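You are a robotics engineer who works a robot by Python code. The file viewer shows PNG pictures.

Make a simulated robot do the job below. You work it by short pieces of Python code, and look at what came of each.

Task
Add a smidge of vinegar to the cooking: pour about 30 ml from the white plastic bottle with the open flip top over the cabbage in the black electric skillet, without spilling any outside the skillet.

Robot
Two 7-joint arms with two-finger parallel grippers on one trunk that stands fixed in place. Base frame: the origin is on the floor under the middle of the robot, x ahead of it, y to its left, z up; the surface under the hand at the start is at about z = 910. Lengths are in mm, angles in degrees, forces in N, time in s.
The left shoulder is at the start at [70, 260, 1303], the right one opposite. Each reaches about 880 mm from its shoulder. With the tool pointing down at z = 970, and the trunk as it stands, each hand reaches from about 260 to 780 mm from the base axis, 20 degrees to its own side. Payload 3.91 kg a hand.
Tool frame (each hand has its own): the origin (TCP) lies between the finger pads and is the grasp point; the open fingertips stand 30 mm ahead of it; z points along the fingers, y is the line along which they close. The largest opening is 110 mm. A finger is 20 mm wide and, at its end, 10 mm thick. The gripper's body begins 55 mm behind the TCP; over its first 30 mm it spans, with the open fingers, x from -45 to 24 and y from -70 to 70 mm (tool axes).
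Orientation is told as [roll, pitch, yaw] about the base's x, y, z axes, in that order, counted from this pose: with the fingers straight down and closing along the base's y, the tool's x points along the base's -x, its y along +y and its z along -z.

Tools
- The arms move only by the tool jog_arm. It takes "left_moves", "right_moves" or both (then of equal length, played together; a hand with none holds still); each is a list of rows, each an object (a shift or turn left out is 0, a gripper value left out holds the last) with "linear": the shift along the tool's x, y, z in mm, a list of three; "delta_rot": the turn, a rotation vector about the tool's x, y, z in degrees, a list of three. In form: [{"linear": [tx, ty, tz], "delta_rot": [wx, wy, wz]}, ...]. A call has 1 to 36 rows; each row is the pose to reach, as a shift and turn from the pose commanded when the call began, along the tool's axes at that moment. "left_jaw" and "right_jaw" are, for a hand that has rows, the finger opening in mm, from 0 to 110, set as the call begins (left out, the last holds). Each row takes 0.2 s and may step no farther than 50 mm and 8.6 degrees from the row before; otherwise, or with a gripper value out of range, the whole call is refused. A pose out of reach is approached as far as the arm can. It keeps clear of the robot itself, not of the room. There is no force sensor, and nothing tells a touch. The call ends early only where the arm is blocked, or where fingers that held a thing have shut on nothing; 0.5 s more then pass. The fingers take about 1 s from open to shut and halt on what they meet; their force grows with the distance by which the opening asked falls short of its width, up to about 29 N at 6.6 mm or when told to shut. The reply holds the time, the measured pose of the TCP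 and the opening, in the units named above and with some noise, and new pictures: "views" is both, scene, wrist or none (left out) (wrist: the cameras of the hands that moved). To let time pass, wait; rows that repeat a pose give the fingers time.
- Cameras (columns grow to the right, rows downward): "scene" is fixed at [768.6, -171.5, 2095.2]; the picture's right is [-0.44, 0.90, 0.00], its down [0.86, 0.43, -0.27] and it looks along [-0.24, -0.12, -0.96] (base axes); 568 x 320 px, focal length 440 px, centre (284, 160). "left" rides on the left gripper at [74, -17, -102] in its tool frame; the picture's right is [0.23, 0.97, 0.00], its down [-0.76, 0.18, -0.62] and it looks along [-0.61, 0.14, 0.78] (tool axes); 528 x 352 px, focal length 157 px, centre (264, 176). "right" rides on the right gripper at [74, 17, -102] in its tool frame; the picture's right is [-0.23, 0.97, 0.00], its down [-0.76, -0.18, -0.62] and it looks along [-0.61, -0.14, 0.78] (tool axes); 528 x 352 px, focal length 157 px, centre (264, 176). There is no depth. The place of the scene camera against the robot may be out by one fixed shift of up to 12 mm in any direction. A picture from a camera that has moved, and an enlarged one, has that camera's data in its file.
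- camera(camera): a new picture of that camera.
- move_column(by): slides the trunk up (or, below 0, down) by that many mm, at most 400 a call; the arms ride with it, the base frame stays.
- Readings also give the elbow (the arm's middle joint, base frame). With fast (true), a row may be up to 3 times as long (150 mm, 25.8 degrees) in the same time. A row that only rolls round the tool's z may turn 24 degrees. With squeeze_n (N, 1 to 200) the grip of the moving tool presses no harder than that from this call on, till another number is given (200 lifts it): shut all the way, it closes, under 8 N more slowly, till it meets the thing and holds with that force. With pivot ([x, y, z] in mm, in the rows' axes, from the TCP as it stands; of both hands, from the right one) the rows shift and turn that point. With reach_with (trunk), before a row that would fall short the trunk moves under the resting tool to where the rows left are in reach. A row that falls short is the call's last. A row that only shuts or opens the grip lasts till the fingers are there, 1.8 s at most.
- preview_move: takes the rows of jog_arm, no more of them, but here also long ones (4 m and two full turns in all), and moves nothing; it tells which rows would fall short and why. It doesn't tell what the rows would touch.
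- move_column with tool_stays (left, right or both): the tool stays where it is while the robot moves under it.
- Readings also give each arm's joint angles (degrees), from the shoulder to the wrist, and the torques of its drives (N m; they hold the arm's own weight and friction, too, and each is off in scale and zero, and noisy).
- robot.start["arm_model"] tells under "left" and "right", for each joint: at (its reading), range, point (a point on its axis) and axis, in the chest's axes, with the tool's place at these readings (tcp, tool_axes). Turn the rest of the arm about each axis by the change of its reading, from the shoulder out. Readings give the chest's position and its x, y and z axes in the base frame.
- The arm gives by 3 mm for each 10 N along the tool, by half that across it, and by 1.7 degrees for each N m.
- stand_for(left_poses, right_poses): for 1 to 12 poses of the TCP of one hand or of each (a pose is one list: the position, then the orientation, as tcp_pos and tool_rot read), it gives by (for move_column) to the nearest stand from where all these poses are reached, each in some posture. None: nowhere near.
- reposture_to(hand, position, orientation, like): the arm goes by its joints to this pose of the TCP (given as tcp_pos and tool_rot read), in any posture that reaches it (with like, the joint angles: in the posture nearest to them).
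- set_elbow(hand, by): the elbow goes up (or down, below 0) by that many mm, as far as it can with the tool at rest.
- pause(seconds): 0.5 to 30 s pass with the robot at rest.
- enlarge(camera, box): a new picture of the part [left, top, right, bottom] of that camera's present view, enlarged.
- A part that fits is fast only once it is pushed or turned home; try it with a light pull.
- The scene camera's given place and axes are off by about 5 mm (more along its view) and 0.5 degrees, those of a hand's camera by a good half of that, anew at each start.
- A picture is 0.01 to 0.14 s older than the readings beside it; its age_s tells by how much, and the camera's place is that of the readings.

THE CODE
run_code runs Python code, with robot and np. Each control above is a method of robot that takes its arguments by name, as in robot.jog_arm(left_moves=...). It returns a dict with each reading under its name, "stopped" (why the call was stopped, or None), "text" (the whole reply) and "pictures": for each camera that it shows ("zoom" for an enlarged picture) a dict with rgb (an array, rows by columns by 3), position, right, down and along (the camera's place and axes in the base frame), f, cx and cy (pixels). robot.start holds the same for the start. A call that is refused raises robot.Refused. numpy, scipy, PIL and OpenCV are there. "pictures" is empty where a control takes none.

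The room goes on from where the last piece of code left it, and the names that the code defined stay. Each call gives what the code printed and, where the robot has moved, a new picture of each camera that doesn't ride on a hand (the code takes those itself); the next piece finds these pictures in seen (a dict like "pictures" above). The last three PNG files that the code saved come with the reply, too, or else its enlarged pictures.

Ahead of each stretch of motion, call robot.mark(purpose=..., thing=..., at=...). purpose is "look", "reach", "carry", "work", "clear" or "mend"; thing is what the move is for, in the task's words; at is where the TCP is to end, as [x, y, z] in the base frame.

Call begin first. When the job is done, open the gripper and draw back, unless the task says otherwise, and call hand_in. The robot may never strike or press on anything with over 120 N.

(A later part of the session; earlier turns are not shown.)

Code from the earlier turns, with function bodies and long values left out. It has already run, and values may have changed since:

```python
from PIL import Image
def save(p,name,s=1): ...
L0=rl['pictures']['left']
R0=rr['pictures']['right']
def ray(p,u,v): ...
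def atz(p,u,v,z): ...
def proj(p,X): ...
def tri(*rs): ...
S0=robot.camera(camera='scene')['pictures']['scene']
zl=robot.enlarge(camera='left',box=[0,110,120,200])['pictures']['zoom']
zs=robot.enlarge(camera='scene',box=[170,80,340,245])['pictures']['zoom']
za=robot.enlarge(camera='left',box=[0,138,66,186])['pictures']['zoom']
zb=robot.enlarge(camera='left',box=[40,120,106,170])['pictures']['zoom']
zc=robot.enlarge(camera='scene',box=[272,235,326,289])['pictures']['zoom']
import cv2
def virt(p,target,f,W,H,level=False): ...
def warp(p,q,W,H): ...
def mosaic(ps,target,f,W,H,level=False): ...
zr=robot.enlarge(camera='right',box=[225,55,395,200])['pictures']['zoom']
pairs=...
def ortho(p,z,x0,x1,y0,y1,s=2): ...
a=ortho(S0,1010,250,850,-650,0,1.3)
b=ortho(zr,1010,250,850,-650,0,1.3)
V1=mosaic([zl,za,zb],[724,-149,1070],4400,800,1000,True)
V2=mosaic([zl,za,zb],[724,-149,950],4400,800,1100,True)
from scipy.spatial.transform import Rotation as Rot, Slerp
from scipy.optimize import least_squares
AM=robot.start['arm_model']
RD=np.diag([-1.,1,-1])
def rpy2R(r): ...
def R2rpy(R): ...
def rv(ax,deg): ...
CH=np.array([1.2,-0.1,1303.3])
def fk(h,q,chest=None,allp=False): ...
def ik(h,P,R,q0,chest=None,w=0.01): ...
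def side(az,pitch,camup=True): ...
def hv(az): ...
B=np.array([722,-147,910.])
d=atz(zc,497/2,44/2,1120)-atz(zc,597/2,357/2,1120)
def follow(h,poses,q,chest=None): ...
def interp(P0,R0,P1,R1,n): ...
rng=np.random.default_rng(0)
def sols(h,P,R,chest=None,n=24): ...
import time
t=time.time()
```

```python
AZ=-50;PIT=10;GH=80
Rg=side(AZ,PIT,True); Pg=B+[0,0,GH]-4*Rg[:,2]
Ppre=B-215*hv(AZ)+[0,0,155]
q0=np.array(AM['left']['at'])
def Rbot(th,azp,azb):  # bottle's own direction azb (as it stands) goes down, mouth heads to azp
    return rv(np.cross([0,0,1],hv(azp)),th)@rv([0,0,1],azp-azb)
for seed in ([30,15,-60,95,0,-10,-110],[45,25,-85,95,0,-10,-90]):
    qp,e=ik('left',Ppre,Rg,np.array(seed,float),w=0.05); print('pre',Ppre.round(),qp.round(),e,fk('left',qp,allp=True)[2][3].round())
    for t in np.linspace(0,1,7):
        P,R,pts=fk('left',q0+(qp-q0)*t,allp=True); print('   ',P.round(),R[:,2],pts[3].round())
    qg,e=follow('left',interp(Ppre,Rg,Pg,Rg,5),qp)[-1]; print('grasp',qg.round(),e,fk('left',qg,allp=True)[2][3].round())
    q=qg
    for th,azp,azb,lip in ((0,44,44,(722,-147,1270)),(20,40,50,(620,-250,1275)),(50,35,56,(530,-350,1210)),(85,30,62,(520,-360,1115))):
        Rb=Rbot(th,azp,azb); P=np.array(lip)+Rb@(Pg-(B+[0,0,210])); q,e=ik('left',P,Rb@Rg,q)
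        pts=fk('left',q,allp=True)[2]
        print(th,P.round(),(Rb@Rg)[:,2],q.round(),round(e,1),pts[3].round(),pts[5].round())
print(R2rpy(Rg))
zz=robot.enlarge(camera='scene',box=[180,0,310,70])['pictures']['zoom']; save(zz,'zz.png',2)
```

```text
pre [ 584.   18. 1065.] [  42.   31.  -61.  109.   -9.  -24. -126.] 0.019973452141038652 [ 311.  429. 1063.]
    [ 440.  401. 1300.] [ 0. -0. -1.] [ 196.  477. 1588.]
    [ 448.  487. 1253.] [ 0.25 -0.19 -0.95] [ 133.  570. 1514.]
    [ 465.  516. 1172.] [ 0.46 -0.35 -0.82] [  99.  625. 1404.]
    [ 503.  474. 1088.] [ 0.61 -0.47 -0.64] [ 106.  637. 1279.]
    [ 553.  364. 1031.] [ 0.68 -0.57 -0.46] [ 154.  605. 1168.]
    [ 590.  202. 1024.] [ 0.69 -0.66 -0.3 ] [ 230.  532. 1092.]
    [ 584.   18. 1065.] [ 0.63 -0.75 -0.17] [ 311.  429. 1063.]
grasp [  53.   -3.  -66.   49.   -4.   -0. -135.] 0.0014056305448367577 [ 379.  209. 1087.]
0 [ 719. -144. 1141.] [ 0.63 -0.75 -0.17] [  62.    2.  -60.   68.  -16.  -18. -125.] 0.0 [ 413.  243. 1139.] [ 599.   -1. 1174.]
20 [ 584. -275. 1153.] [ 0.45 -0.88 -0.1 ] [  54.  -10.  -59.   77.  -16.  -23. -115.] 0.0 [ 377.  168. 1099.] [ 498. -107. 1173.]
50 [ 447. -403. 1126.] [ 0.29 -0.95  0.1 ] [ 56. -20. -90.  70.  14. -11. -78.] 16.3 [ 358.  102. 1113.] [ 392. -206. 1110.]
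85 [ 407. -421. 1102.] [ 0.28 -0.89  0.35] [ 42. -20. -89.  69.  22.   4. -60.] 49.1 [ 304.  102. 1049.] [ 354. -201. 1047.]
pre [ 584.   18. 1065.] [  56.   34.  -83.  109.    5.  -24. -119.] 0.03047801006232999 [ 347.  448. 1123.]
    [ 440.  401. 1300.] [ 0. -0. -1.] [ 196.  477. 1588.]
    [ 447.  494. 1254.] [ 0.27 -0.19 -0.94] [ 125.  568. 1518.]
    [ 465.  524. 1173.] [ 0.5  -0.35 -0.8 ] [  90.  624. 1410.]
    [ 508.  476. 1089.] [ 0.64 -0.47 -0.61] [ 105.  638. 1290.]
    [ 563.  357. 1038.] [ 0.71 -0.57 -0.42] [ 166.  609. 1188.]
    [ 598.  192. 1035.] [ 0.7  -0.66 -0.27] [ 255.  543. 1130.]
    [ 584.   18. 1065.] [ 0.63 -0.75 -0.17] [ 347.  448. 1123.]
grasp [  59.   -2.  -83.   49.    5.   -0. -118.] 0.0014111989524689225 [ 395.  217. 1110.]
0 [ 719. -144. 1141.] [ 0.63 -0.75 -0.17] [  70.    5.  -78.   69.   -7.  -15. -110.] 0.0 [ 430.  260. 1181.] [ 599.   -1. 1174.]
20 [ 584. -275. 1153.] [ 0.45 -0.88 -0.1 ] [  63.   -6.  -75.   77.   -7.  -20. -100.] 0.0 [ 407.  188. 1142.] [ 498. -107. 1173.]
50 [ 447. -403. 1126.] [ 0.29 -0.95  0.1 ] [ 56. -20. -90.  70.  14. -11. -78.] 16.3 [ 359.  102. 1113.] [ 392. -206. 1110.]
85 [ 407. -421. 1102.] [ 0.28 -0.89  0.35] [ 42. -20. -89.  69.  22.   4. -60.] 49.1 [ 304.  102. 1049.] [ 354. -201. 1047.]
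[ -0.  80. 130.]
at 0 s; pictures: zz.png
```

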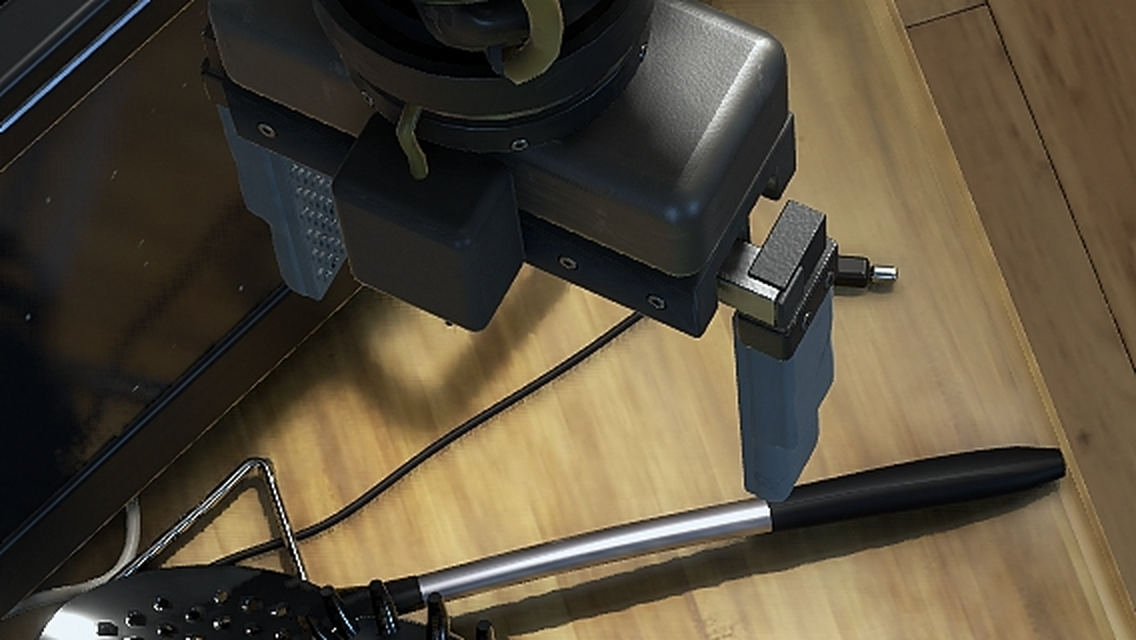

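```python
for AP in (15,0,-15):
    q=qg
    print(AP)
    for th,fr,lipz in ((20,.5,1275),(50,.85,1210),(85,1,1115),(92,1,1110)):
        azb=24; azp=azb+(AP-azb)*fr
        lip=np.array([535,-355,0])-20*hv(AP); 
        if th==20: lip=np.array([620,-250,0.])
        lip[2]=lipz
        Rb=Rbot(th,azp,azb); P=np.array(lip)+Rb@(Pg-(B+[0,0,210])); q,e=ik('left',P,Rb@Rg,q)
        pts=fk('left',q,allp=True)[2]
        print(th,P.round(),(Rb@Rg)[:,2],q.round(),round(e,1),pts[3].round(),pts[5].round())
    print(robot.stand_for(left_poses=[list(map(float,np.r_[P,R2rpy(Rb@Rg)])),list(map(float,np.r_[Pg,R2rpy(Rg)]))])['text'])
```

```text
15
20 [ 576. -262. 1154.] [ 0.5  -0.83 -0.26] [ 65.  -6. -71.  82. -18. -33. -93.] 0.0 [ 414.  193. 1154.] [ 481. -104. 1202.]
50 [ 419. -385. 1128.] [ 0.31 -0.9  -0.32] [ 69. -20. -88.  82. -15. -34. -52.] 8.1 [ 395.  102. 1184.] [ 362. -206. 1187.]
85 [ 390. -390. 1105.] [ 0.1  -0.95 -0.29] [ 67. -20. -89.  78. -15. -20. -22.] 1.6 [ 388.  102. 1167.] [ 371. -207. 1159.]
92 [ 390. -390. 1116.] [ 0.07 -0.96 -0.27] [ 67. -20. -87.  77. -15. -17. -16.] 0.0 [ 389.  102. 1169.] [ 377. -207. 1166.]
by: -200.0
0
20 [ 575. -256. 1154.] [ 0.39 -0.89 -0.26] [ 68.  -3. -74.  81. -21. -22. -90.] 0.0 [ 424.  208. 1173.] [ 501.  -87. 1202.]
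50 [ 415. -357. 1128.] [ 0.1  -0.94 -0.32] [ 59. -18. -71.  81. -32. -24. -68.] 0.0 [ 379.  118. 1133.] [ 396. -178. 1188.]
85 [ 386. -351. 1105.] [-0.15 -0.95 -0.29] [ 53. -19. -62.  75. -45. -11. -45.] 0.0 [ 358.  112. 1104.] [ 415. -171. 1159.]
92 [ 386. -351. 1116.] [-0.18 -0.95 -0.27] [ 53. -20. -59.  74. -48.  -9. -39.] 0.0 [ 357.  107. 1106.] [ 421. -171. 1166.]
by: -200.0
-15
20 [ 575. -250. 1154.] [ 0.27 -0.93 -0.26] [ 71.  -2. -76.  78. -23. -11. -90.] 0.0 [ 430.  219. 1189.] [ 523.  -73. 1202.]
50 [ 418. -330. 1128.] [-0.11 -0.94 -0.32] [ 66. -13. -73.  79. -36.  -5. -66.] 0.0 [ 404.  145. 1162.] [ 439. -151. 1188.]
85 [ 392. -313. 1105.] [-0.39 -0.88 -0.29] [ 62. -15. -67.  69. -50.  13. -46.] 0.0 [ 394.  134. 1148.] [ 466. -146. 1159.]
92 [ 392. -313. 1116.] [-0.42 -0.87 -0.27] [ 63. -16. -65.  67. -53.  15. -40.] 0.0 [ 394.  128. 1153.] [ 472. -148. 1166.]
by: -200.0
at 0 s; pictures: scene
```

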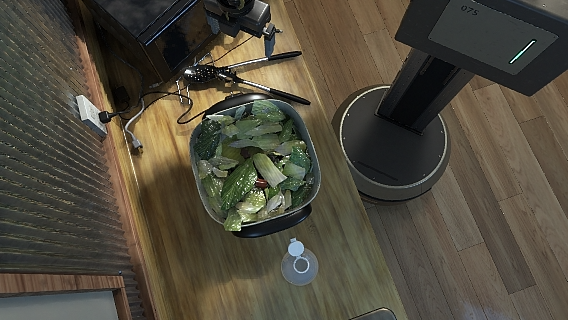

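```python
def pose6(P,R): return list(map(float,np.r_[P,R2rpy(R)]))
print('grasp',robot.stand_for(left_poses=[pose6(Pg,Rg)])['text'])
print('pre',robot.stand_for(left_poses=[pose6(Ppre,Rg)])['text'])
for pit in (10,15,20):
  for up in (True,False):
    print('grasp',pit,up,robot.stand_for(left_poses=[pose6(Pg,side(AZ,pit,up))])['text'])
for AP in (0,-10,-20):
    Rb=Rbot(87,AP,24); lip=np.array([535,-355,1115])-20*hv(AP); P=lip+Rb@(Pg-(B+[0,0,210]))
    print(AP,robot.stand_for(left_poses=[pose6(P,Rb@Rg)])['text'])
def rows(poses,P0,R0):
    return [dict(linear=list(map(float,R0.T@(P-P0))),delta_rot=list(map(float,Rot.from_matrix(R0.T@R).as_rotvec(degrees=True)))) for P,R in poses]
Pc=np.array(robot.start['left_tcp_pos']);Rc=rpy2R(robot.start['left_tool_rot'])
print(robot.preview_move(left_moves=rows([(Ppre,Rg),(Pg,Rg)],Pc,Rc))['text'])
```

```text
grasp by: -200.0
pre by: 0.0
grasp 10 True by: -200.0
grasp 10 False by: -200.0
grasp 15 True by: -200.0
grasp 15 False by: -200.0
grasp 20 True by: -200.0
grasp 20 False by: -200.0
0 by: -100.0
-10 by: -100.0
-20 by: -100.0
left hand would fall short: row 1, 2 (row 1: joint 5, 7 at its end (1 is at the shoulder); short by 356.0 mm and 107.0 degrees; another posture of the arm reaches the last pose; with reach_with the robot looks for a place from which the rows are in reach)
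at 0 s; pictures: scene
```

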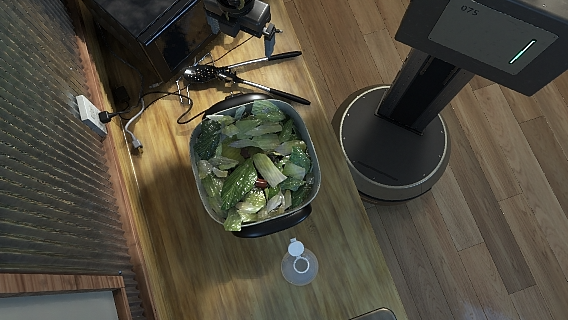

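```python
for AP in (10,0,-10,-20,-30,-40):
    Rb=Rbot(87,AP,24); lip=np.array([535,-355,1115])-20*hv(AP); P=lip+Rb@(Pg-(B+[0,0,210]))
    print(AP,P.round(),np.linalg.norm(P-[70,260,1303]).round(),robot.stand_for(left_poses=[pose6(P,Rb@Rg)])['text'],robot.preview_move(left_moves=rows([(P,Rb@Rg)],Pc,Rc))['text'])
for d in (0,20,40,60,100):
    P=Pg-d*hv(AZ); print(d,np.linalg.norm(P-[70,260,1303]).round(),robot.stand_for(left_poses=[pose6(P,Rg)])['text'])
```

```text
10 [ 387. -377. 1109.] 738.0 by: -100.0 left hand would fall short: row 1 (row 1: joint 2, 4 at its end (1 is at the shoulder); short by 565.0 mm and 126.0 degrees; another posture of the arm reaches the last pose; with reach_with the robot looks for a place from which the rows are in reach)
0 [ 386. -351. 1109.] 715.0 by: -100.0 left hand would fall short: row 1 (row 1: joint 2, 5, 7 at its end (1 is at the shoulder); short by 658.0 mm and 145.0 degrees; another posture of the arm reaches the last pose; with reach_with the robot looks for a place from which the rows are in reach)
-10 [ 389. -325. 1109.] 694.0 by: -100.0 left hand would fall short: row 1 (row 1: joint 2, 5, 7 at its end (1 is at the shoulder); short by 639.0 mm and 139.0 degrees; another posture of the arm reaches the last pose; with reach_with the robot looks for a place from which the rows are in reach)
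-20 [ 396. -300. 1109.] 677.0 by: -100.0 left hand would fall short: row 1 (row 1: joint 2, 5 at its end (1 is at the shoulder); short by 624.0 mm and 134.0 degrees; another posture of the arm reaches the last pose; with reach_with the robot looks for a place from which the rows are in reach)
-30 [ 408. -277. 1109.] 663.0 by: -100.0 left hand would fall short: row 1 (row 1: joint 2, 5 at its end (1 is at the shoulder); short by 609.0 mm and 128.0 degrees; another posture of the arm reaches the last pose; with reach_with the robot looks for a place from which the rows are in reach)
-40 [ 423. -256. 1109.] 655.0 by: -100.0 left hand would fall short: row 1 (row 1: joint 2, 5 at its end (1 is at the shoulder); short by 597.0 mm and 122.0 degrees; another posture of the arm reaches the last pose; with reach_with the robot looks for a place from which the rows are in reach)
0 826.0 by: -200.0
20 809.0 by: -200.0
40 791.0 by: -200.0
60 774.0 by: -200.0
100 740.0 by: -100.0
at 0 s; pictures: scene
```

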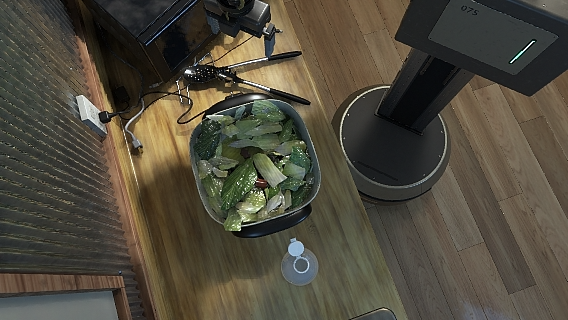

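```python
robot.mark(purpose='reach',thing='white plastic bottle',at=list(map(float,Pg)))
r=robot.reposture_to(hand='left',position=list(map(float,Ppre)),orientation=list(map(float,R2rpy(Rg))),like=[56,34,-83,109,5,-24,-119])
print(r['text'])
r=robot.camera(camera='left'); L1=r['pictures']['left']; save(L1,'l1.png',2); print(r['text'])
print(proj(L1,[B,B+[0,0,210]]))
```

```text
clock: 6.7
left_tcp_pos: [583.9, 17.7, 1065.1]
left_tool_rot: [0.2, 80.0, 130.2]
left_width: 110.2
left_joint angles: [54.9, 34.2, -80.7, 108.8, 3.8, -23.9, -119.2]
left_joint torques: [18.52, 3.05, 9.23, 4.2, 1.95, 0.64, -0.14]
left_elbow: [345.8, 446.5, 1118.2]
right_tcp_pos: [381.5, -452.5, 1319.8]
right_tool_rot: [0.0, 0.0, 0.0]
right_width: 109.9
right_joint angles: [-6.1, 138.8, 17.6, 113.4, -72.4, 46.4, 131.7]
right_joint torques: [8.63, 9.82, 4.22, -4.26, -0.05, -0.04, 0.02]
right_elbow: [131.2, -498.9, 1587.7]
trunk travel left (down, up): [-813.0, 127.0]
chest position: [1.3, -0.3, 1302.9]
chest axes: [[1.0, 0.0, -0.0002], [0.0, 1.0, 0.0001], [0.0002, -0.0001, 1.0]]
taken
[[253.09 149.21]
 [278.1   39.18]]
at 7 s; pictures: scene, l1.png
```

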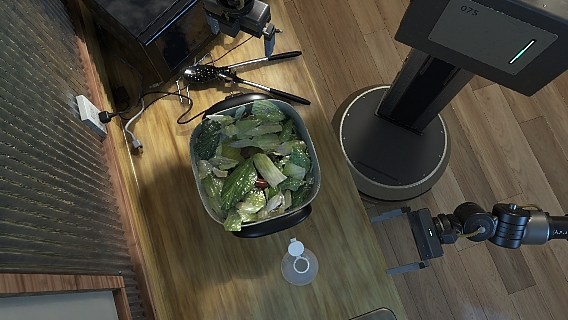

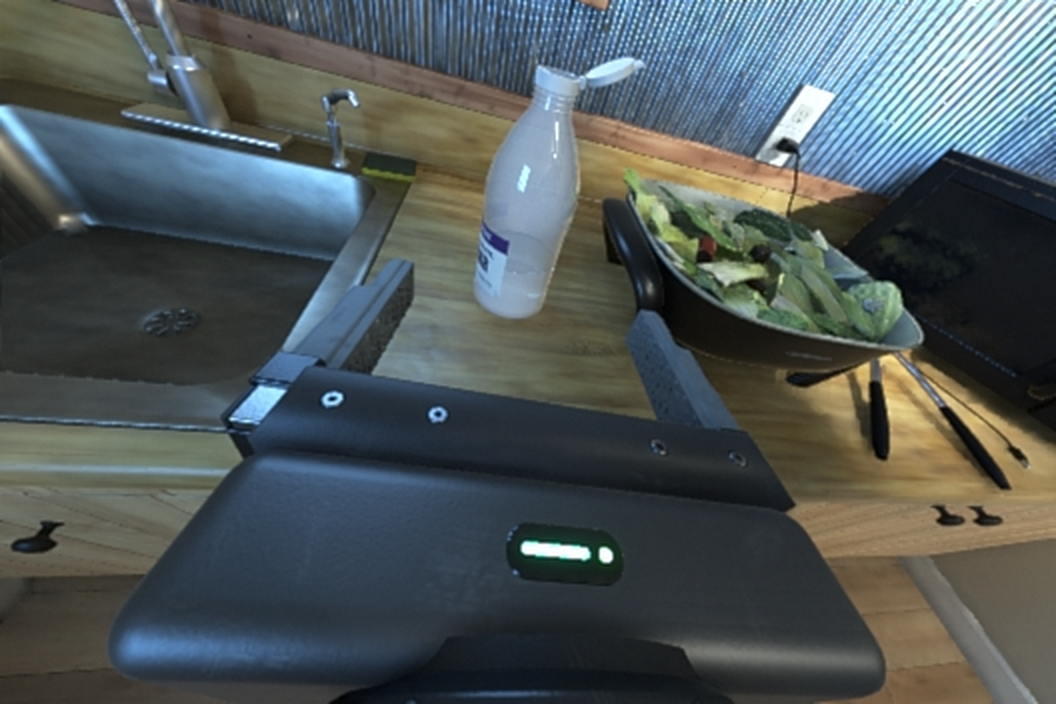

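```python
def zoom(cam,box): return robot.enlarge(camera=cam,box=[int(b) for b in box])['pictures']['zoom']
ST1=r
Z1=[zoom('left',b) for b in ([215,20,345,170],[245,20,333,78],[225,60,313,118],[215,105,303,163])]
W1=mosaic(Z1,B+[0,0,160],2000,900,1000,True); save(W1,'w1.png')
W2=mosaic(Z1,B+[0,0,45],2000,900,1200,True); save(W2,'w2.png')
for W in (W1,W2): print({k:v for k,v in W.items() if k not in('rgb','valid')})
Zsk=zoom('left',[295,75,470,195]); save(Zsk,'zsk.png',2)
```

```text
{'position': array([ 540.5,   95.6, 1155.6]), 'right': array([-0.8, -0.6,  0. ]), 'down': array([ 0., -0., -1.]), 'along': array([ 0.6, -0.8,  0. ]), 'f': 2000, 'cx': 450.0, 'cy': np.float64(-65.0534000559843)}
{'position': array([ 540.5,   95.6, 1155.6]), 'right': array([-0.8, -0.6,  0. ]), 'down': array([ 0., -0., -1.]), 'along': array([ 0.6, -0.8,  0. ]), 'f': 2000, 'cx': 450.0, 'cy': np.float64(-724.1788791031604)}
at 7 s; pictures: w1.png, w2.png, zsk.png
```

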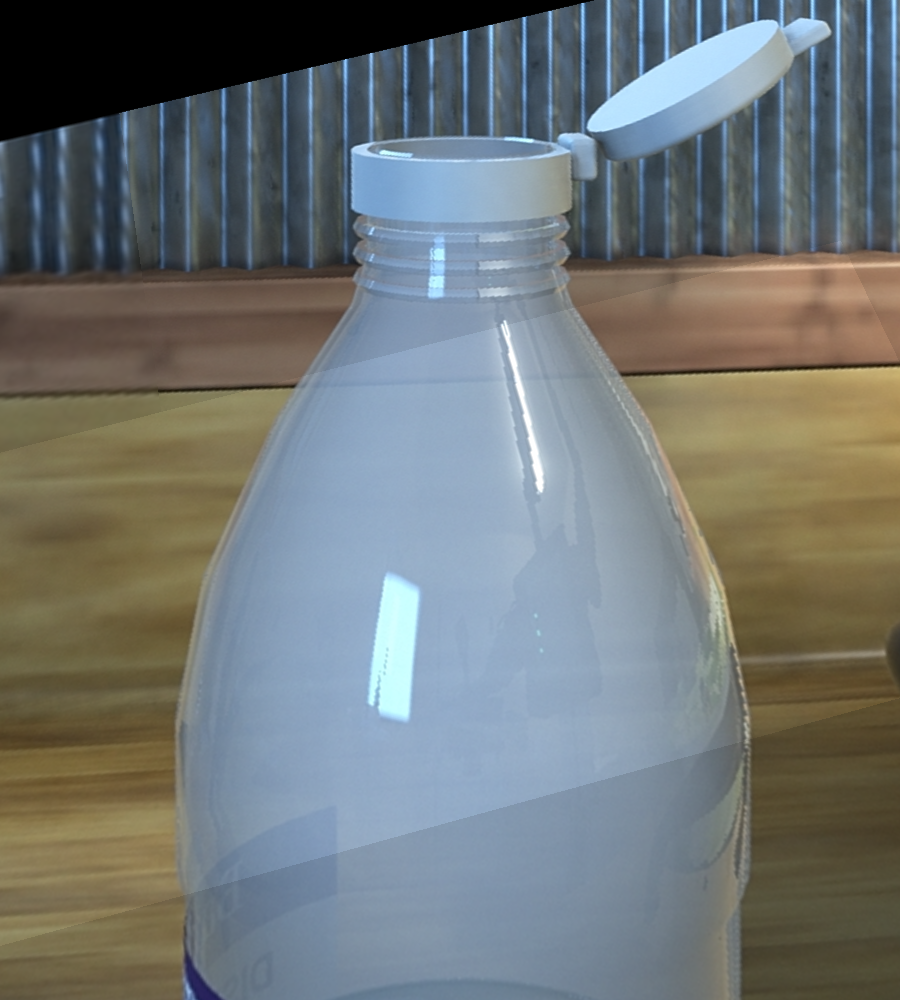

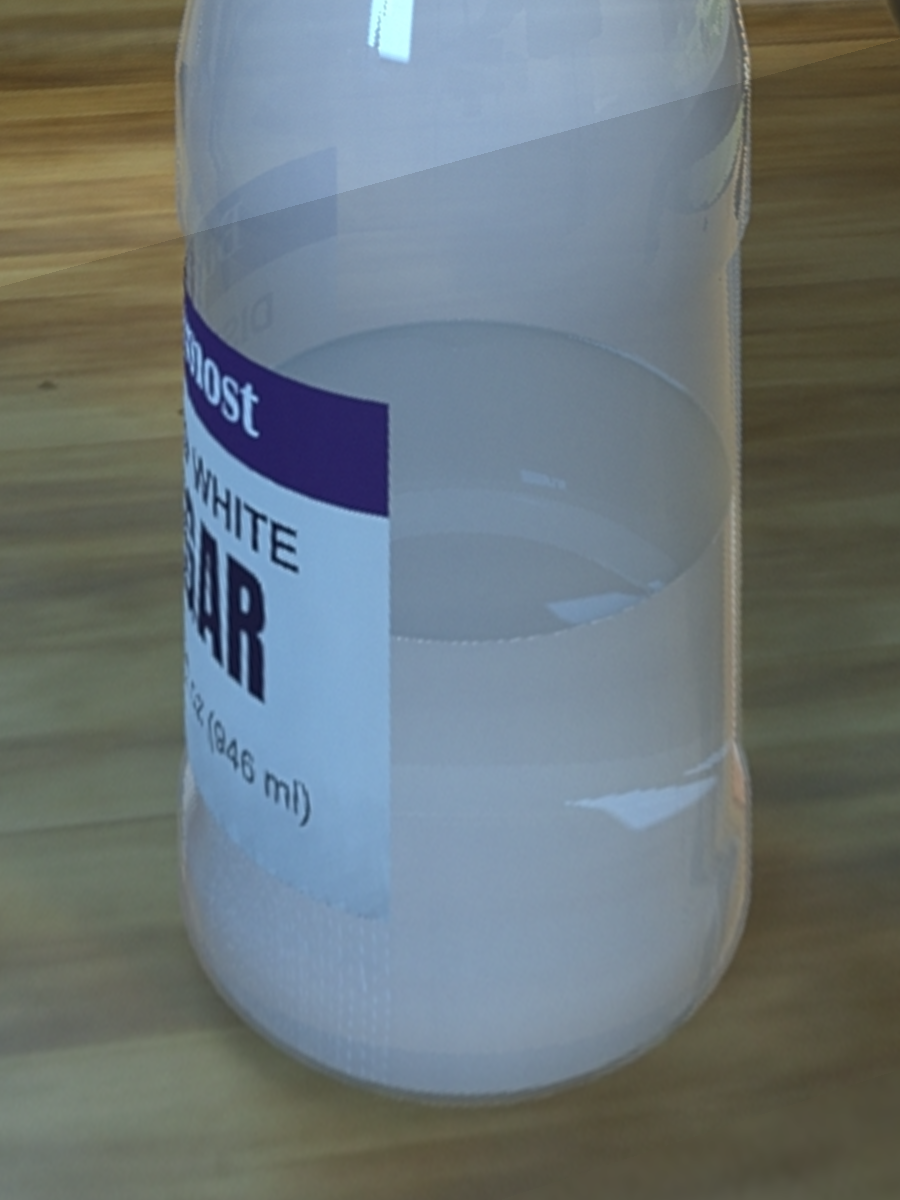

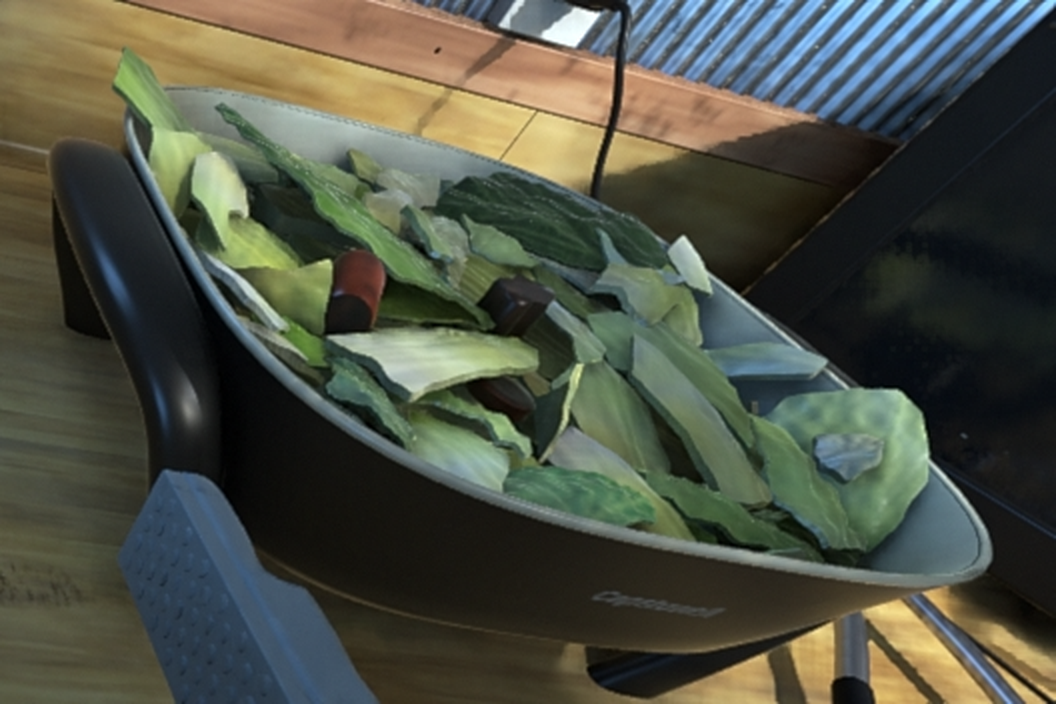

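```python
def cur(r,h='left'): return np.array(r[h+'_tcp_pos'],float),rpy2R(r[h+'_tool_rot'])
def overlay(p,pts=(),curves=(),s=2,name='ov.png',col=(255,0,0)):
    im=cv2.resize(np.asarray(p['rgb']).astype(np.uint8),None,fx=s,fy=s,interpolation=cv2.INTER_CUBIC)
    for X in pts:
        u=proj(p,X)*s; cv2.drawMarker(im,(int(u[0]),int(u[1])),col,cv2.MARKER_CROSS,10,1)
    for c in curves:
        c=np.asarray(c); ok=(c-p['position'])@p['along']>5
        for u in proj(p,c[ok])*s:
            if abs(u).max()<5000: cv2.circle(im,(int(u[0]),int(u[1])),1,col,-1)
    if name: Image.fromarray(im).save(name)
    return im
Pc,Rc=cur(ST1)
zf=zoom('scene',[362,195,452,285])
tips=[Pc+Rc@np.array([x,y,30]) for x in (10,) for y in (-65,-55,55,65)]
overlay(zf,tips+[L1['position']],name='zf.png'); print(proj(zf,tips)*2)
Pr,Rr=cur(ST1,'right'); tr=[Pr+Rr@np.array([x,y,30]) for x in (10,-10) for y in (-65,-55,55,65)]
overlay(zz,tr,name='zz.png'); print(proj(zz,tr)*2)
for n,a,b in (('leaftip',(512,630),(218,104)),('whitetip',(216,420),(683,236)),('purpletip',(553,318),(570,427))):
    print(n,tri(ray(zr,a[0]/2,a[1]/2),ray(Zsk,b[0]/2,b[1]/2)))
```

```text
Traceback (most recent call last):
  File "code14", line 13, in <module>
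    Pc,Rc=cur(ST1)
          ~~~^^^^^
  File "code14", line 2, in cur
    def cur(r,h='left'): return np.array(r[h+'_tcp_pos'],float),rpy2R(r[h+'_tool_rot'])
                                         ~^^^^^^^^^^^^^^
KeyError: 'left_tcp_pos'
at 7 s; pictures: none, as the robot has not moved
```

```python
ST1=dict(left_tcp_pos=[583.9,17.7,1065.1],left_tool_rot=[0.2,80.0,130.2],right_tcp_pos=[381.5,-452.5,1319.8],right_tool_rot=[0,0,0])
Pc,Rc=cur(ST1)
zf=zoom('scene',[362,195,452,285])
tips=[Pc+Rc@np.array([x,y,30]) for x in (10,) for y in (-65,-55,55,65)]
overlay(zf,tips+[L1['position']],name='zf.png'); print(proj(zf,tips)*2)
Pr,Rr=cur(ST1,'right'); tr=[Pr+Rr@np.array([x,y,30]) for x in (10,-10) for y in (-65,-55,55,65)]
overlay(zz,tr,name='zz.png'); print(proj(zz,tr)*2)
for n,a,b in (('leaftip',(512,630),(218,104)),('whitetip',(216,420),(683,236)),('purpletip',(553,318),(570,427))):
    print(n,tri(ray(zr,a[0]/2,a[1]/2),ray(Zsk,b[0]/2,b[1]/2)))
```

```text
[[440.15 598.87]
 [430.73 567.16]
 [330.23 229.17]
 [321.38 199.4 ]]
[[345.69 258.72]
 [382.68 275.19]
 [796.07 459.22]
 [834.25 476.22]
 [305.17 325.51]
 [342.3  342.16]
 [757.34 528.19]
 [795.69 545.38]]
leaftip (array([ 683.96, -374.79, 1028.07]), [1.8536406446295823, 1.8536406446294447])
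whitetip (array([ 487.7 , -529.03, 1027.98]), [4.479864900388348, 4.4798649003883515])
purpletip (array([ 484.15, -334.17,  997.95]), [4.026409767514406, 4.0264097675145])
at 7 s; pictures: zf.png, zz.png
```

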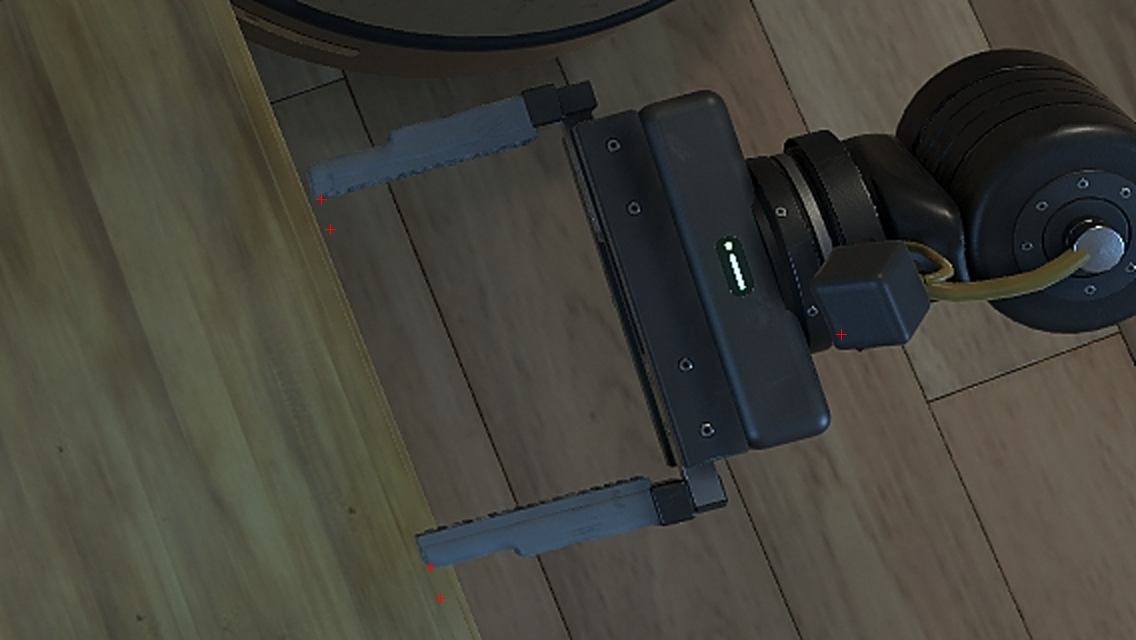

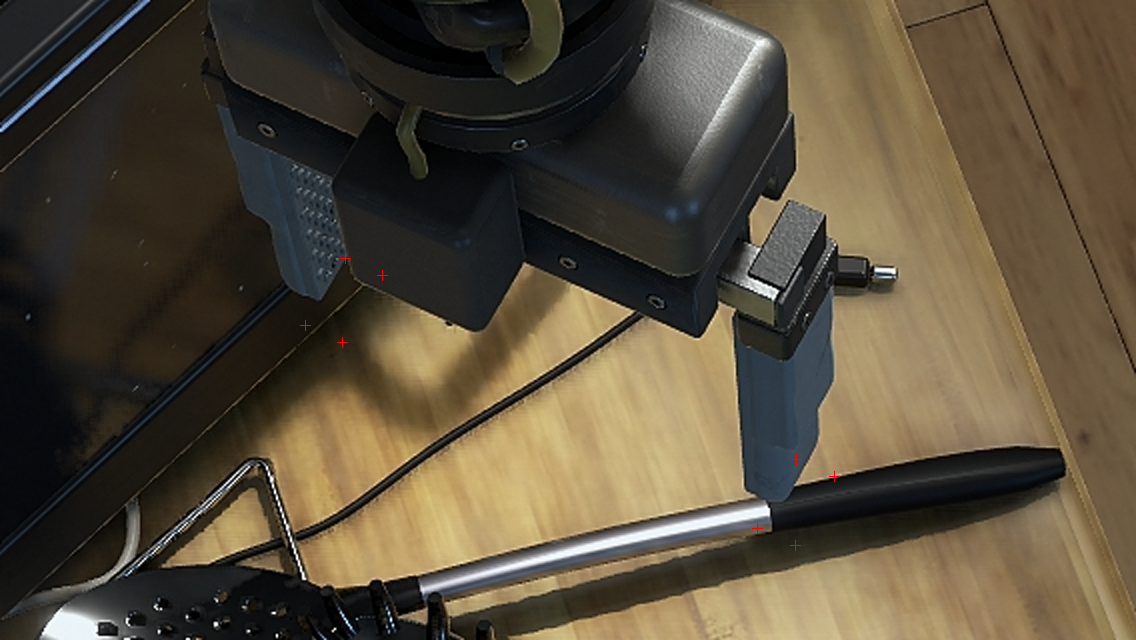

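```python
za1=zoom('left',[160,120,248,190]); za2=zoom('left',[295,148,383,218])
tips=[Pc+Rc@np.array([x,y,30]) for x in (10,-10) for y in (-65,-55,55,65)]
overlay(za1,tips,name='a1.png'); overlay(za2,tips,name='a2.png')
print(proj(za1,tips)*2); print(proj(za2,tips)*2)
print(Rc.T@(za1['position']-Pc),Rc.T@za1['right'],Rc.T@za1['down'],Rc.T@za1['along'])
print([z['position'] for z in Z1+[za1,za2]])
```

```text
[[ 413.37   68.7 ]
 [ 533.4    94.49]
 [1705.85  346.42]
 [1800.6   366.78]
 [ 423.72  272.58]
 [ 533.84  294.32]
 [1619.51  508.61]
 [1708.06  526.09]]
[[-944.23 -212.9 ]
 [-824.2  -187.11]
 [ 348.25   64.82]
 [ 443.     85.18]
 [-933.88   -9.02]
 [-823.76   12.72]
 [ 261.91  227.01]
 [ 350.46  244.49]]
[  73.93  -16.78 -101.96] [0.23 0.97 0.  ] [-0.76  0.18 -0.62] [-0.61  0.14  0.78]
[array([ 540.5,   95.6, 1155.6]), array([ 540.5,   95.6, 1155.6]), array([ 540.5,   95.6, 1155.6]), array([ 540.5,   95.6, 1155.6]), array([ 540.5,   95.6, 1155.6]), array([ 540.5,   95.6, 1155.6])]
at 7 s; pictures: a1.png, a2.png
```

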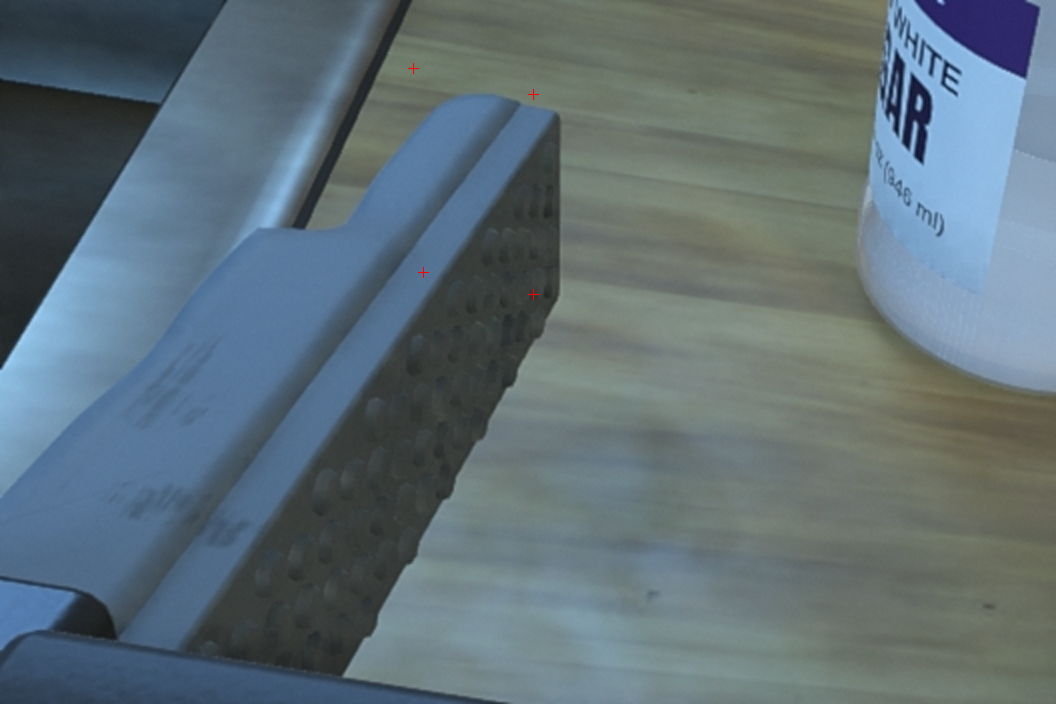

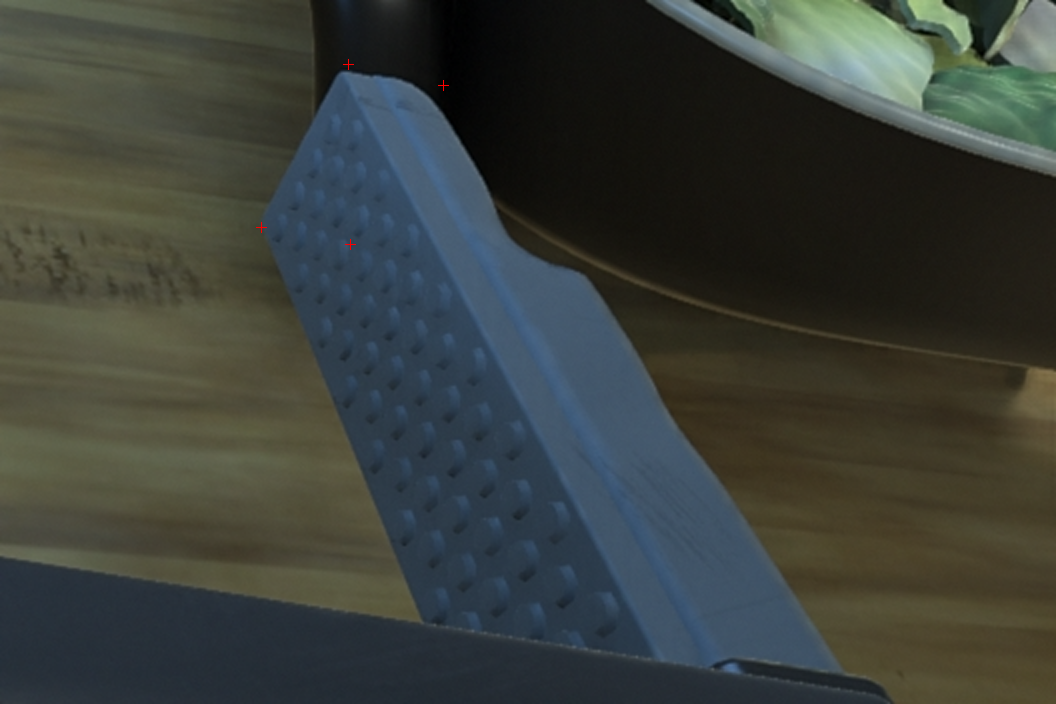

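```python
def tonorm(base,p,u,v):
    o,d=ray(p,u,v); return np.array([d@base['right'],d@base['down']])/(d@base['along'])
def pj(base,c,X):
    A=np.array([base['right'],base['down'],base['along']])
    Y=(np.atleast_2d(X)-base['position'])@A.T-c[:3]
    Y=Y@Rot.from_rotvec(np.radians(c[3:6])).as_matrix()
    n=Y[:,:2]/Y[:,2:]
    return n*(1+c[6])
def back(base,p,n):
    D=base['along']+n[:,:1]*base['right']+n[:,1:]*base['down']
    return proj(p,p['position']+100*D)
obs=[] # cam idx, base, pic, uv, point key or xyz, sigma(rad)
def ob(ci,base,p,u,v,X,s=0.0008): obs.append((ci,base,tonorm(base,p,u,v),X,s))
T=lambda x,y,z:Pc+Rc@np.array([x,y,z]); TR=lambda x,y,z:Pr+Rr@np.array([x,y,z])
ob(0,L1,za1,559.5/2,204/2,T(0,-55,30),.002); ob(0,L1,za2,303/2,149/2,T(0,55,30),.002)
ob(1,S0,zf,415/2,535/2,T(9,-55,30),.0005); ob(1,S0,zf,315/2,198/2,T(9,55,30),.0005)
ob(1,S0,zz,320/2,300/2,TR(-9,-55,30),.001); ob(1,S0,zz,745/2,488/2,TR(-9,55,30),.001)
ob(0,L0,V1,392.5,160,'m',.002); ob(0,L1,W1,461,148,'m'); ob(1,S0,zc,597/2,357/2,'m',.0003)
for k,a,b in (('l1',(334,389),(388,404)),('l2',(334,502),(388,517)),('l3',(337,900),(390,918))):
    ob(0,L0,V2,*a,k,.0015); ob(0,L1,W2,*b,k)
ob(0,L1,W1,818,21,'tab',.003); ob(1,S0,zc,496/2,45/2,'tab',.0005)
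for n,(a,b) in pairs.items():
    if n in('sausage','pale'): continue
    ob(1,S0,zs,a[0]/2,a[1]/2,n,.0015); ob(2,R0,zr,b[0]/2,b[1]/2,n,.004)
for n,b in (('leaftip',(218,104)),('whitetip',(683,236)),('purpletip',(570,427)),('stripe',(634,335)),('topleaf',(900,389))):
    ob(0,L1,Zsk,b[0]/2,b[1]/2,n,.004)
keys=sorted({o[3] for o in obs if isinstance(o[3],str)})
X0={k:tri(*[(o[1]['position'],(lambda d:d/np.linalg.norm(d))(o[1]['along']+o[2][0]*o[1]['right']+o[2][1]*o[1]['down'])) for o in obs if isinstance(o[3],str) and o[3]==k])[0] for k in keys}
for k,h in (('l1',1007),('l2',993),('l3',940)): X0[k]=np.array([705,-108,h])
ang=np.linspace(0,2*np.pi,181); circ=np.c_[np.cos(ang),np.sin(ang),0*ang]
def BA(sf):
    def f(x):
        C=x[:21].reshape(3,7); X=dict(zip(keys,x[23:].reshape(-1,3))); rc,rb=x[21:23]; res=[]
        for ci,base,n,Xk,s in obs: res+=list((pj(base,C[ci],X[Xk] if isinstance(Xk,str) else Xk)[0]-n)/s)
        for ci,base,p,w,s in ((0,L0,V1,233,2),(0,L1,W1,220,1),(1,S0,zc,94.5,.5)):
            u=back(base,p,pj(base,C[ci],X['m']+rc*circ))[:,0]; res.append((np.ptp(u)-w)/s)
        for base,p,z,l,r_ in ((L0,V1,1025,93,697),(L1,W1,1025,177,750),(L0,V2,930,98,699),(L1,W2,930,181,751)):
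            u=back(base,p,pj(base,C[0],np.r_[X['m'][:2],z]+rb*circ))[:,0]; res+=[(u.min()-l)/2.5,(u.max()-r_)/2.5]
        for k in('l1','l2','l3'): res.append((np.linalg.norm(X[k][:2]-X['m'][:2])-rb*.975)/.3)
        res+=list(C[0]/[2,2,4,.3,.3,.3,sf])+list(C[1]/[8,8,10,.5,.5,.5,sf])+list(C[2]/[2,2,4,.3,.3,.3,sf])
        return np.array(res)
    s=least_squares(f,np.r_[np.zeros(21),17,44,np.concatenate([X0[k] for k in keys])],loss='soft_l1',x_scale='jac')
    print('cost',s.cost); print(np.array2string(s.x[:21].reshape(3,7),precision=3),s.x[21:23]); X=dict(zip(keys,s.x[23:].reshape(-1,3))); print({k:v.round(1).tolist() for k,v in X.items()}); print(s.fun.round(1))
    return s.x[:21].reshape(3,7),X
Ca,Xa=BA(1e-4); Cb,Xb=BA(0.02)
```

```text
cost 13.00282604729079
[[-1.011 -0.304 -4.246 -0.334 -0.052  0.104 -0.   ]
 [-4.605 -4.103  1.957 -0.747  0.516  0.122 -0.   ]
 [ 0.759  1.989  5.227 -0.276  0.071  0.039  0.   ]] [16.99 43.76]
{'greencorner': [457.4, -294.9, 1004.3], 'greytip': [528.9, -445.8, 1000.4], 'l1': [705.8, -109.6, 1006.6], 'l2': [705.8, -109.6, 991.5], 'l3': [705.7, -109.6, 937.6], 'leafspot': [555.3, -377.0, 1009.7], 'leaftip': [685.5, -376.9, 1028.6], 'm': [722.3, -148.9, 1124.2], 'purpletip': [485.5, -334.1, 999.0], 'stripe': [483.6, -420.1, 1012.3], 'tab': [681.9, -189.2, 1143.2], 'topleaf': [398.4, -434.6, 1034.4], 'whitetip': [489.1, -527.3, 1029.0]}
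[ 0.8 -0.  -0.7 -1.2  0.7  0.   0.6  0.7  0.7 -0.1 -0.9 -0.1  1.1 -0.1  0.9 -0.1 -0.5 -0.6 -0.1 -0.2 -0.1 -0.  -0.4 -0.  -0.2  0.1 -0.9  0.1 -0.3  0.2  0.3  0.1  0.
  0.2 -0.5 -0.   0.5 -0.3  0.4  0.4 -0.7 -0.3 -0.  -0.3  0.2  0.4  0.1  0.  -0.1  0.1 -0.5  0.2  0.2 -0.1 -0.   0.   0.  -0.   0.1  0.3 -0.2  0.3 -0.7  0.2  0.3  0.4
  0.1 -0.4 -0.   0.3  0.2  0.1  0.3  0.3  0.5  0.9 -0.1  1.2 -1.7  0.4 -0.8 -0.2  0.1 -0.2 -0.1 -1.3 -0.2 -0.  -0.  -0.  -0.5 -0.2 -1.1 -1.1 -0.2  0.3 -0.  -0.6 -0.5
  0.2 -1.5  1.   0.2 -0.   0.4  1.   1.3 -0.9  0.2  0.1  0. ]
cost 11.166429065287863
[[-1.345 -0.707 -2.617 -0.434  0.049  0.138 -0.008]
 [-7.032 -1.688  4.466 -0.596  0.669  0.177 -0.002]
 [ 0.9    1.577  1.056 -0.221  0.117  0.052  0.013]] [16.97 43.78]
{'greencorner': [456.8, -294.7, 1004.7], 'greytip': [528.1, -445.4, 1001.2], 'l1': [705.7, -109.8, 1006.7], 'l2': [705.7, -109.8, 991.5], 'l3': [705.6, -109.9, 937.6], 'leafspot': [554.5, -376.8, 1010.0], 'leaftip': [684.6, -376.9, 1029.1], 'm': [722.1, -149.2, 1124.1], 'purpletip': [484.7, -333.9, 999.7], 'stripe': [482.6, -419.7, 1013.4], 'tab': [681.8, -189.4, 1143.2], 'topleaf': [397.6, -434.0, 1035.5], 'whitetip': [488.1, -526.4, 1030.5]}
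[ 0.2  0.1 -0.2 -1.   0.8  0.1  0.3  0.9  0.5  0.1 -1.  -0.   0.6 -0.2  1.2  0.  -0.4 -0.6  0.  -0.2 -0.  -0.  -0.3 -0.1 -0.1  0.1 -0.5  0.1 -0.2  0.2  0.2  0.1  0.
  0.2 -0.5 -0.   0.5 -0.3  0.5  0.2 -0.7 -0.   0.2 -0.5  0.   0.4  0.1  0.  -0.1  0.1 -0.5  0.1  0.3 -0.2 -0.1  0.   0.1 -0.1  0.2  0.2 -0.2  0.3 -0.6  0.1  0.3  0.3
 -0.  -0.2 -0.2  0.2  0.1  0.   0.2  0.2  0.3  0.6  0.   1.1 -1.7  0.3 -0.4 -0.1 -0.  -0.5 -0.1 -1.1 -0.6 -0.  -0.  -0.  -0.7 -0.4 -0.7 -1.4  0.2  0.5 -0.4 -0.9 -0.2
  0.4 -1.2  1.3  0.4 -0.1  0.5  0.8  0.3 -0.7  0.4  0.2  0.6]
at 7 s; pictures: none, as the robot has not moved
```

```python
CAL=dict(left=Ca[0],scene=Ca[1],right=Ca[2])
def fix(p,cam):
    c=CAL[cam]; A=np.array([p['right'],p['down'],p['along']]); q=dict(p)
    q['position']=p['position']+c[:3]@A
    A2=Rot.from_rotvec(np.radians(c[3:6])).as_matrix().T@A
    q['right'],q['down'],q['along']=A2; return q
B=np.array([722.3,-148.9,910.])
F1=[fix(z,'left') for z in Z1]
U1=mosaic(F1,B+[0,0,165],2600,900,1050,True); U2=mosaic(F1,B+[0,0,45],2600,900,1400,True)
# outer profile guess (r, z above 910)
prof=np.array([(36,0),(40,1.5),(42.6,5),(43.8,10),(43.8,22),(42.6,26),(42.6,99),(43.8,103),(43.8,120),(43.2,128),(40,146),(28.5,174),(15.6,195),(15.6,204),(17,204.1),(17,214.2)])
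def rings(pr,B=B,R=np.eye(3)): return [B+(r*circ+[0,0,z])@R.T for r,z in pr]
def sil(pr,U):
    zz_=np.arange(pr[0,1],pr[-1,1],.5); rr_=np.interp(zz_,pr[:,1],pr[:,0]); m=np.zeros(U['rgb'].shape[:2],np.uint8)
    for c in rings(zip(rr_,zz_)): cv2.fillPoly(m,[((proj(U,c)-.5)*16).astype(np.int32)],255,shift=4)
    e=cv2.morphologyEx(m,cv2.MORPH_GRADIENT,np.ones((2,2),np.uint8))>0
    yy,xx=np.mgrid[:m.shape[0],:m.shape[1]]; e&=((yy+xx//3)//6)%2==0
    im=U['rgb'].copy(); im[e]=(255,0,0); return im
def rayW(u,v):
    n=tonorm(L1,W2,u,v); p=fix(L1,'left'); return ray(p,p['cx']+p['f']*n[0],p['cy']+p['f']*n[1])
def res(x):
    out=[]
    for u,v in ((464,319.5),(464,641),(731,478),(640,362),(640,599)):
        o,d=rayW(u,v); P=o+d*(x[0]-o[2])/d[2]; out.append(np.linalg.norm((P-B)[:2])-x[1])
    return out
s=least_squares(res,[970,41]); print(s.x,s.fun)
for U,n in ((U1,'u1.png'),(U2,'u2.png')):
    Q=dict(U); Q['rgb']=sil(prof,U); overlay(Q,[B+[0,0,z] for z in range(0,220,20)],[rings([(s.x[1],s.x[0]-910)])[0][::3]],s=1,name=n)
```

```text
[974.44  40.69] [ 0.11  0.08  0.28 -0.25 -0.22]
at 7 s; pictures: u1.png, u2.png
```

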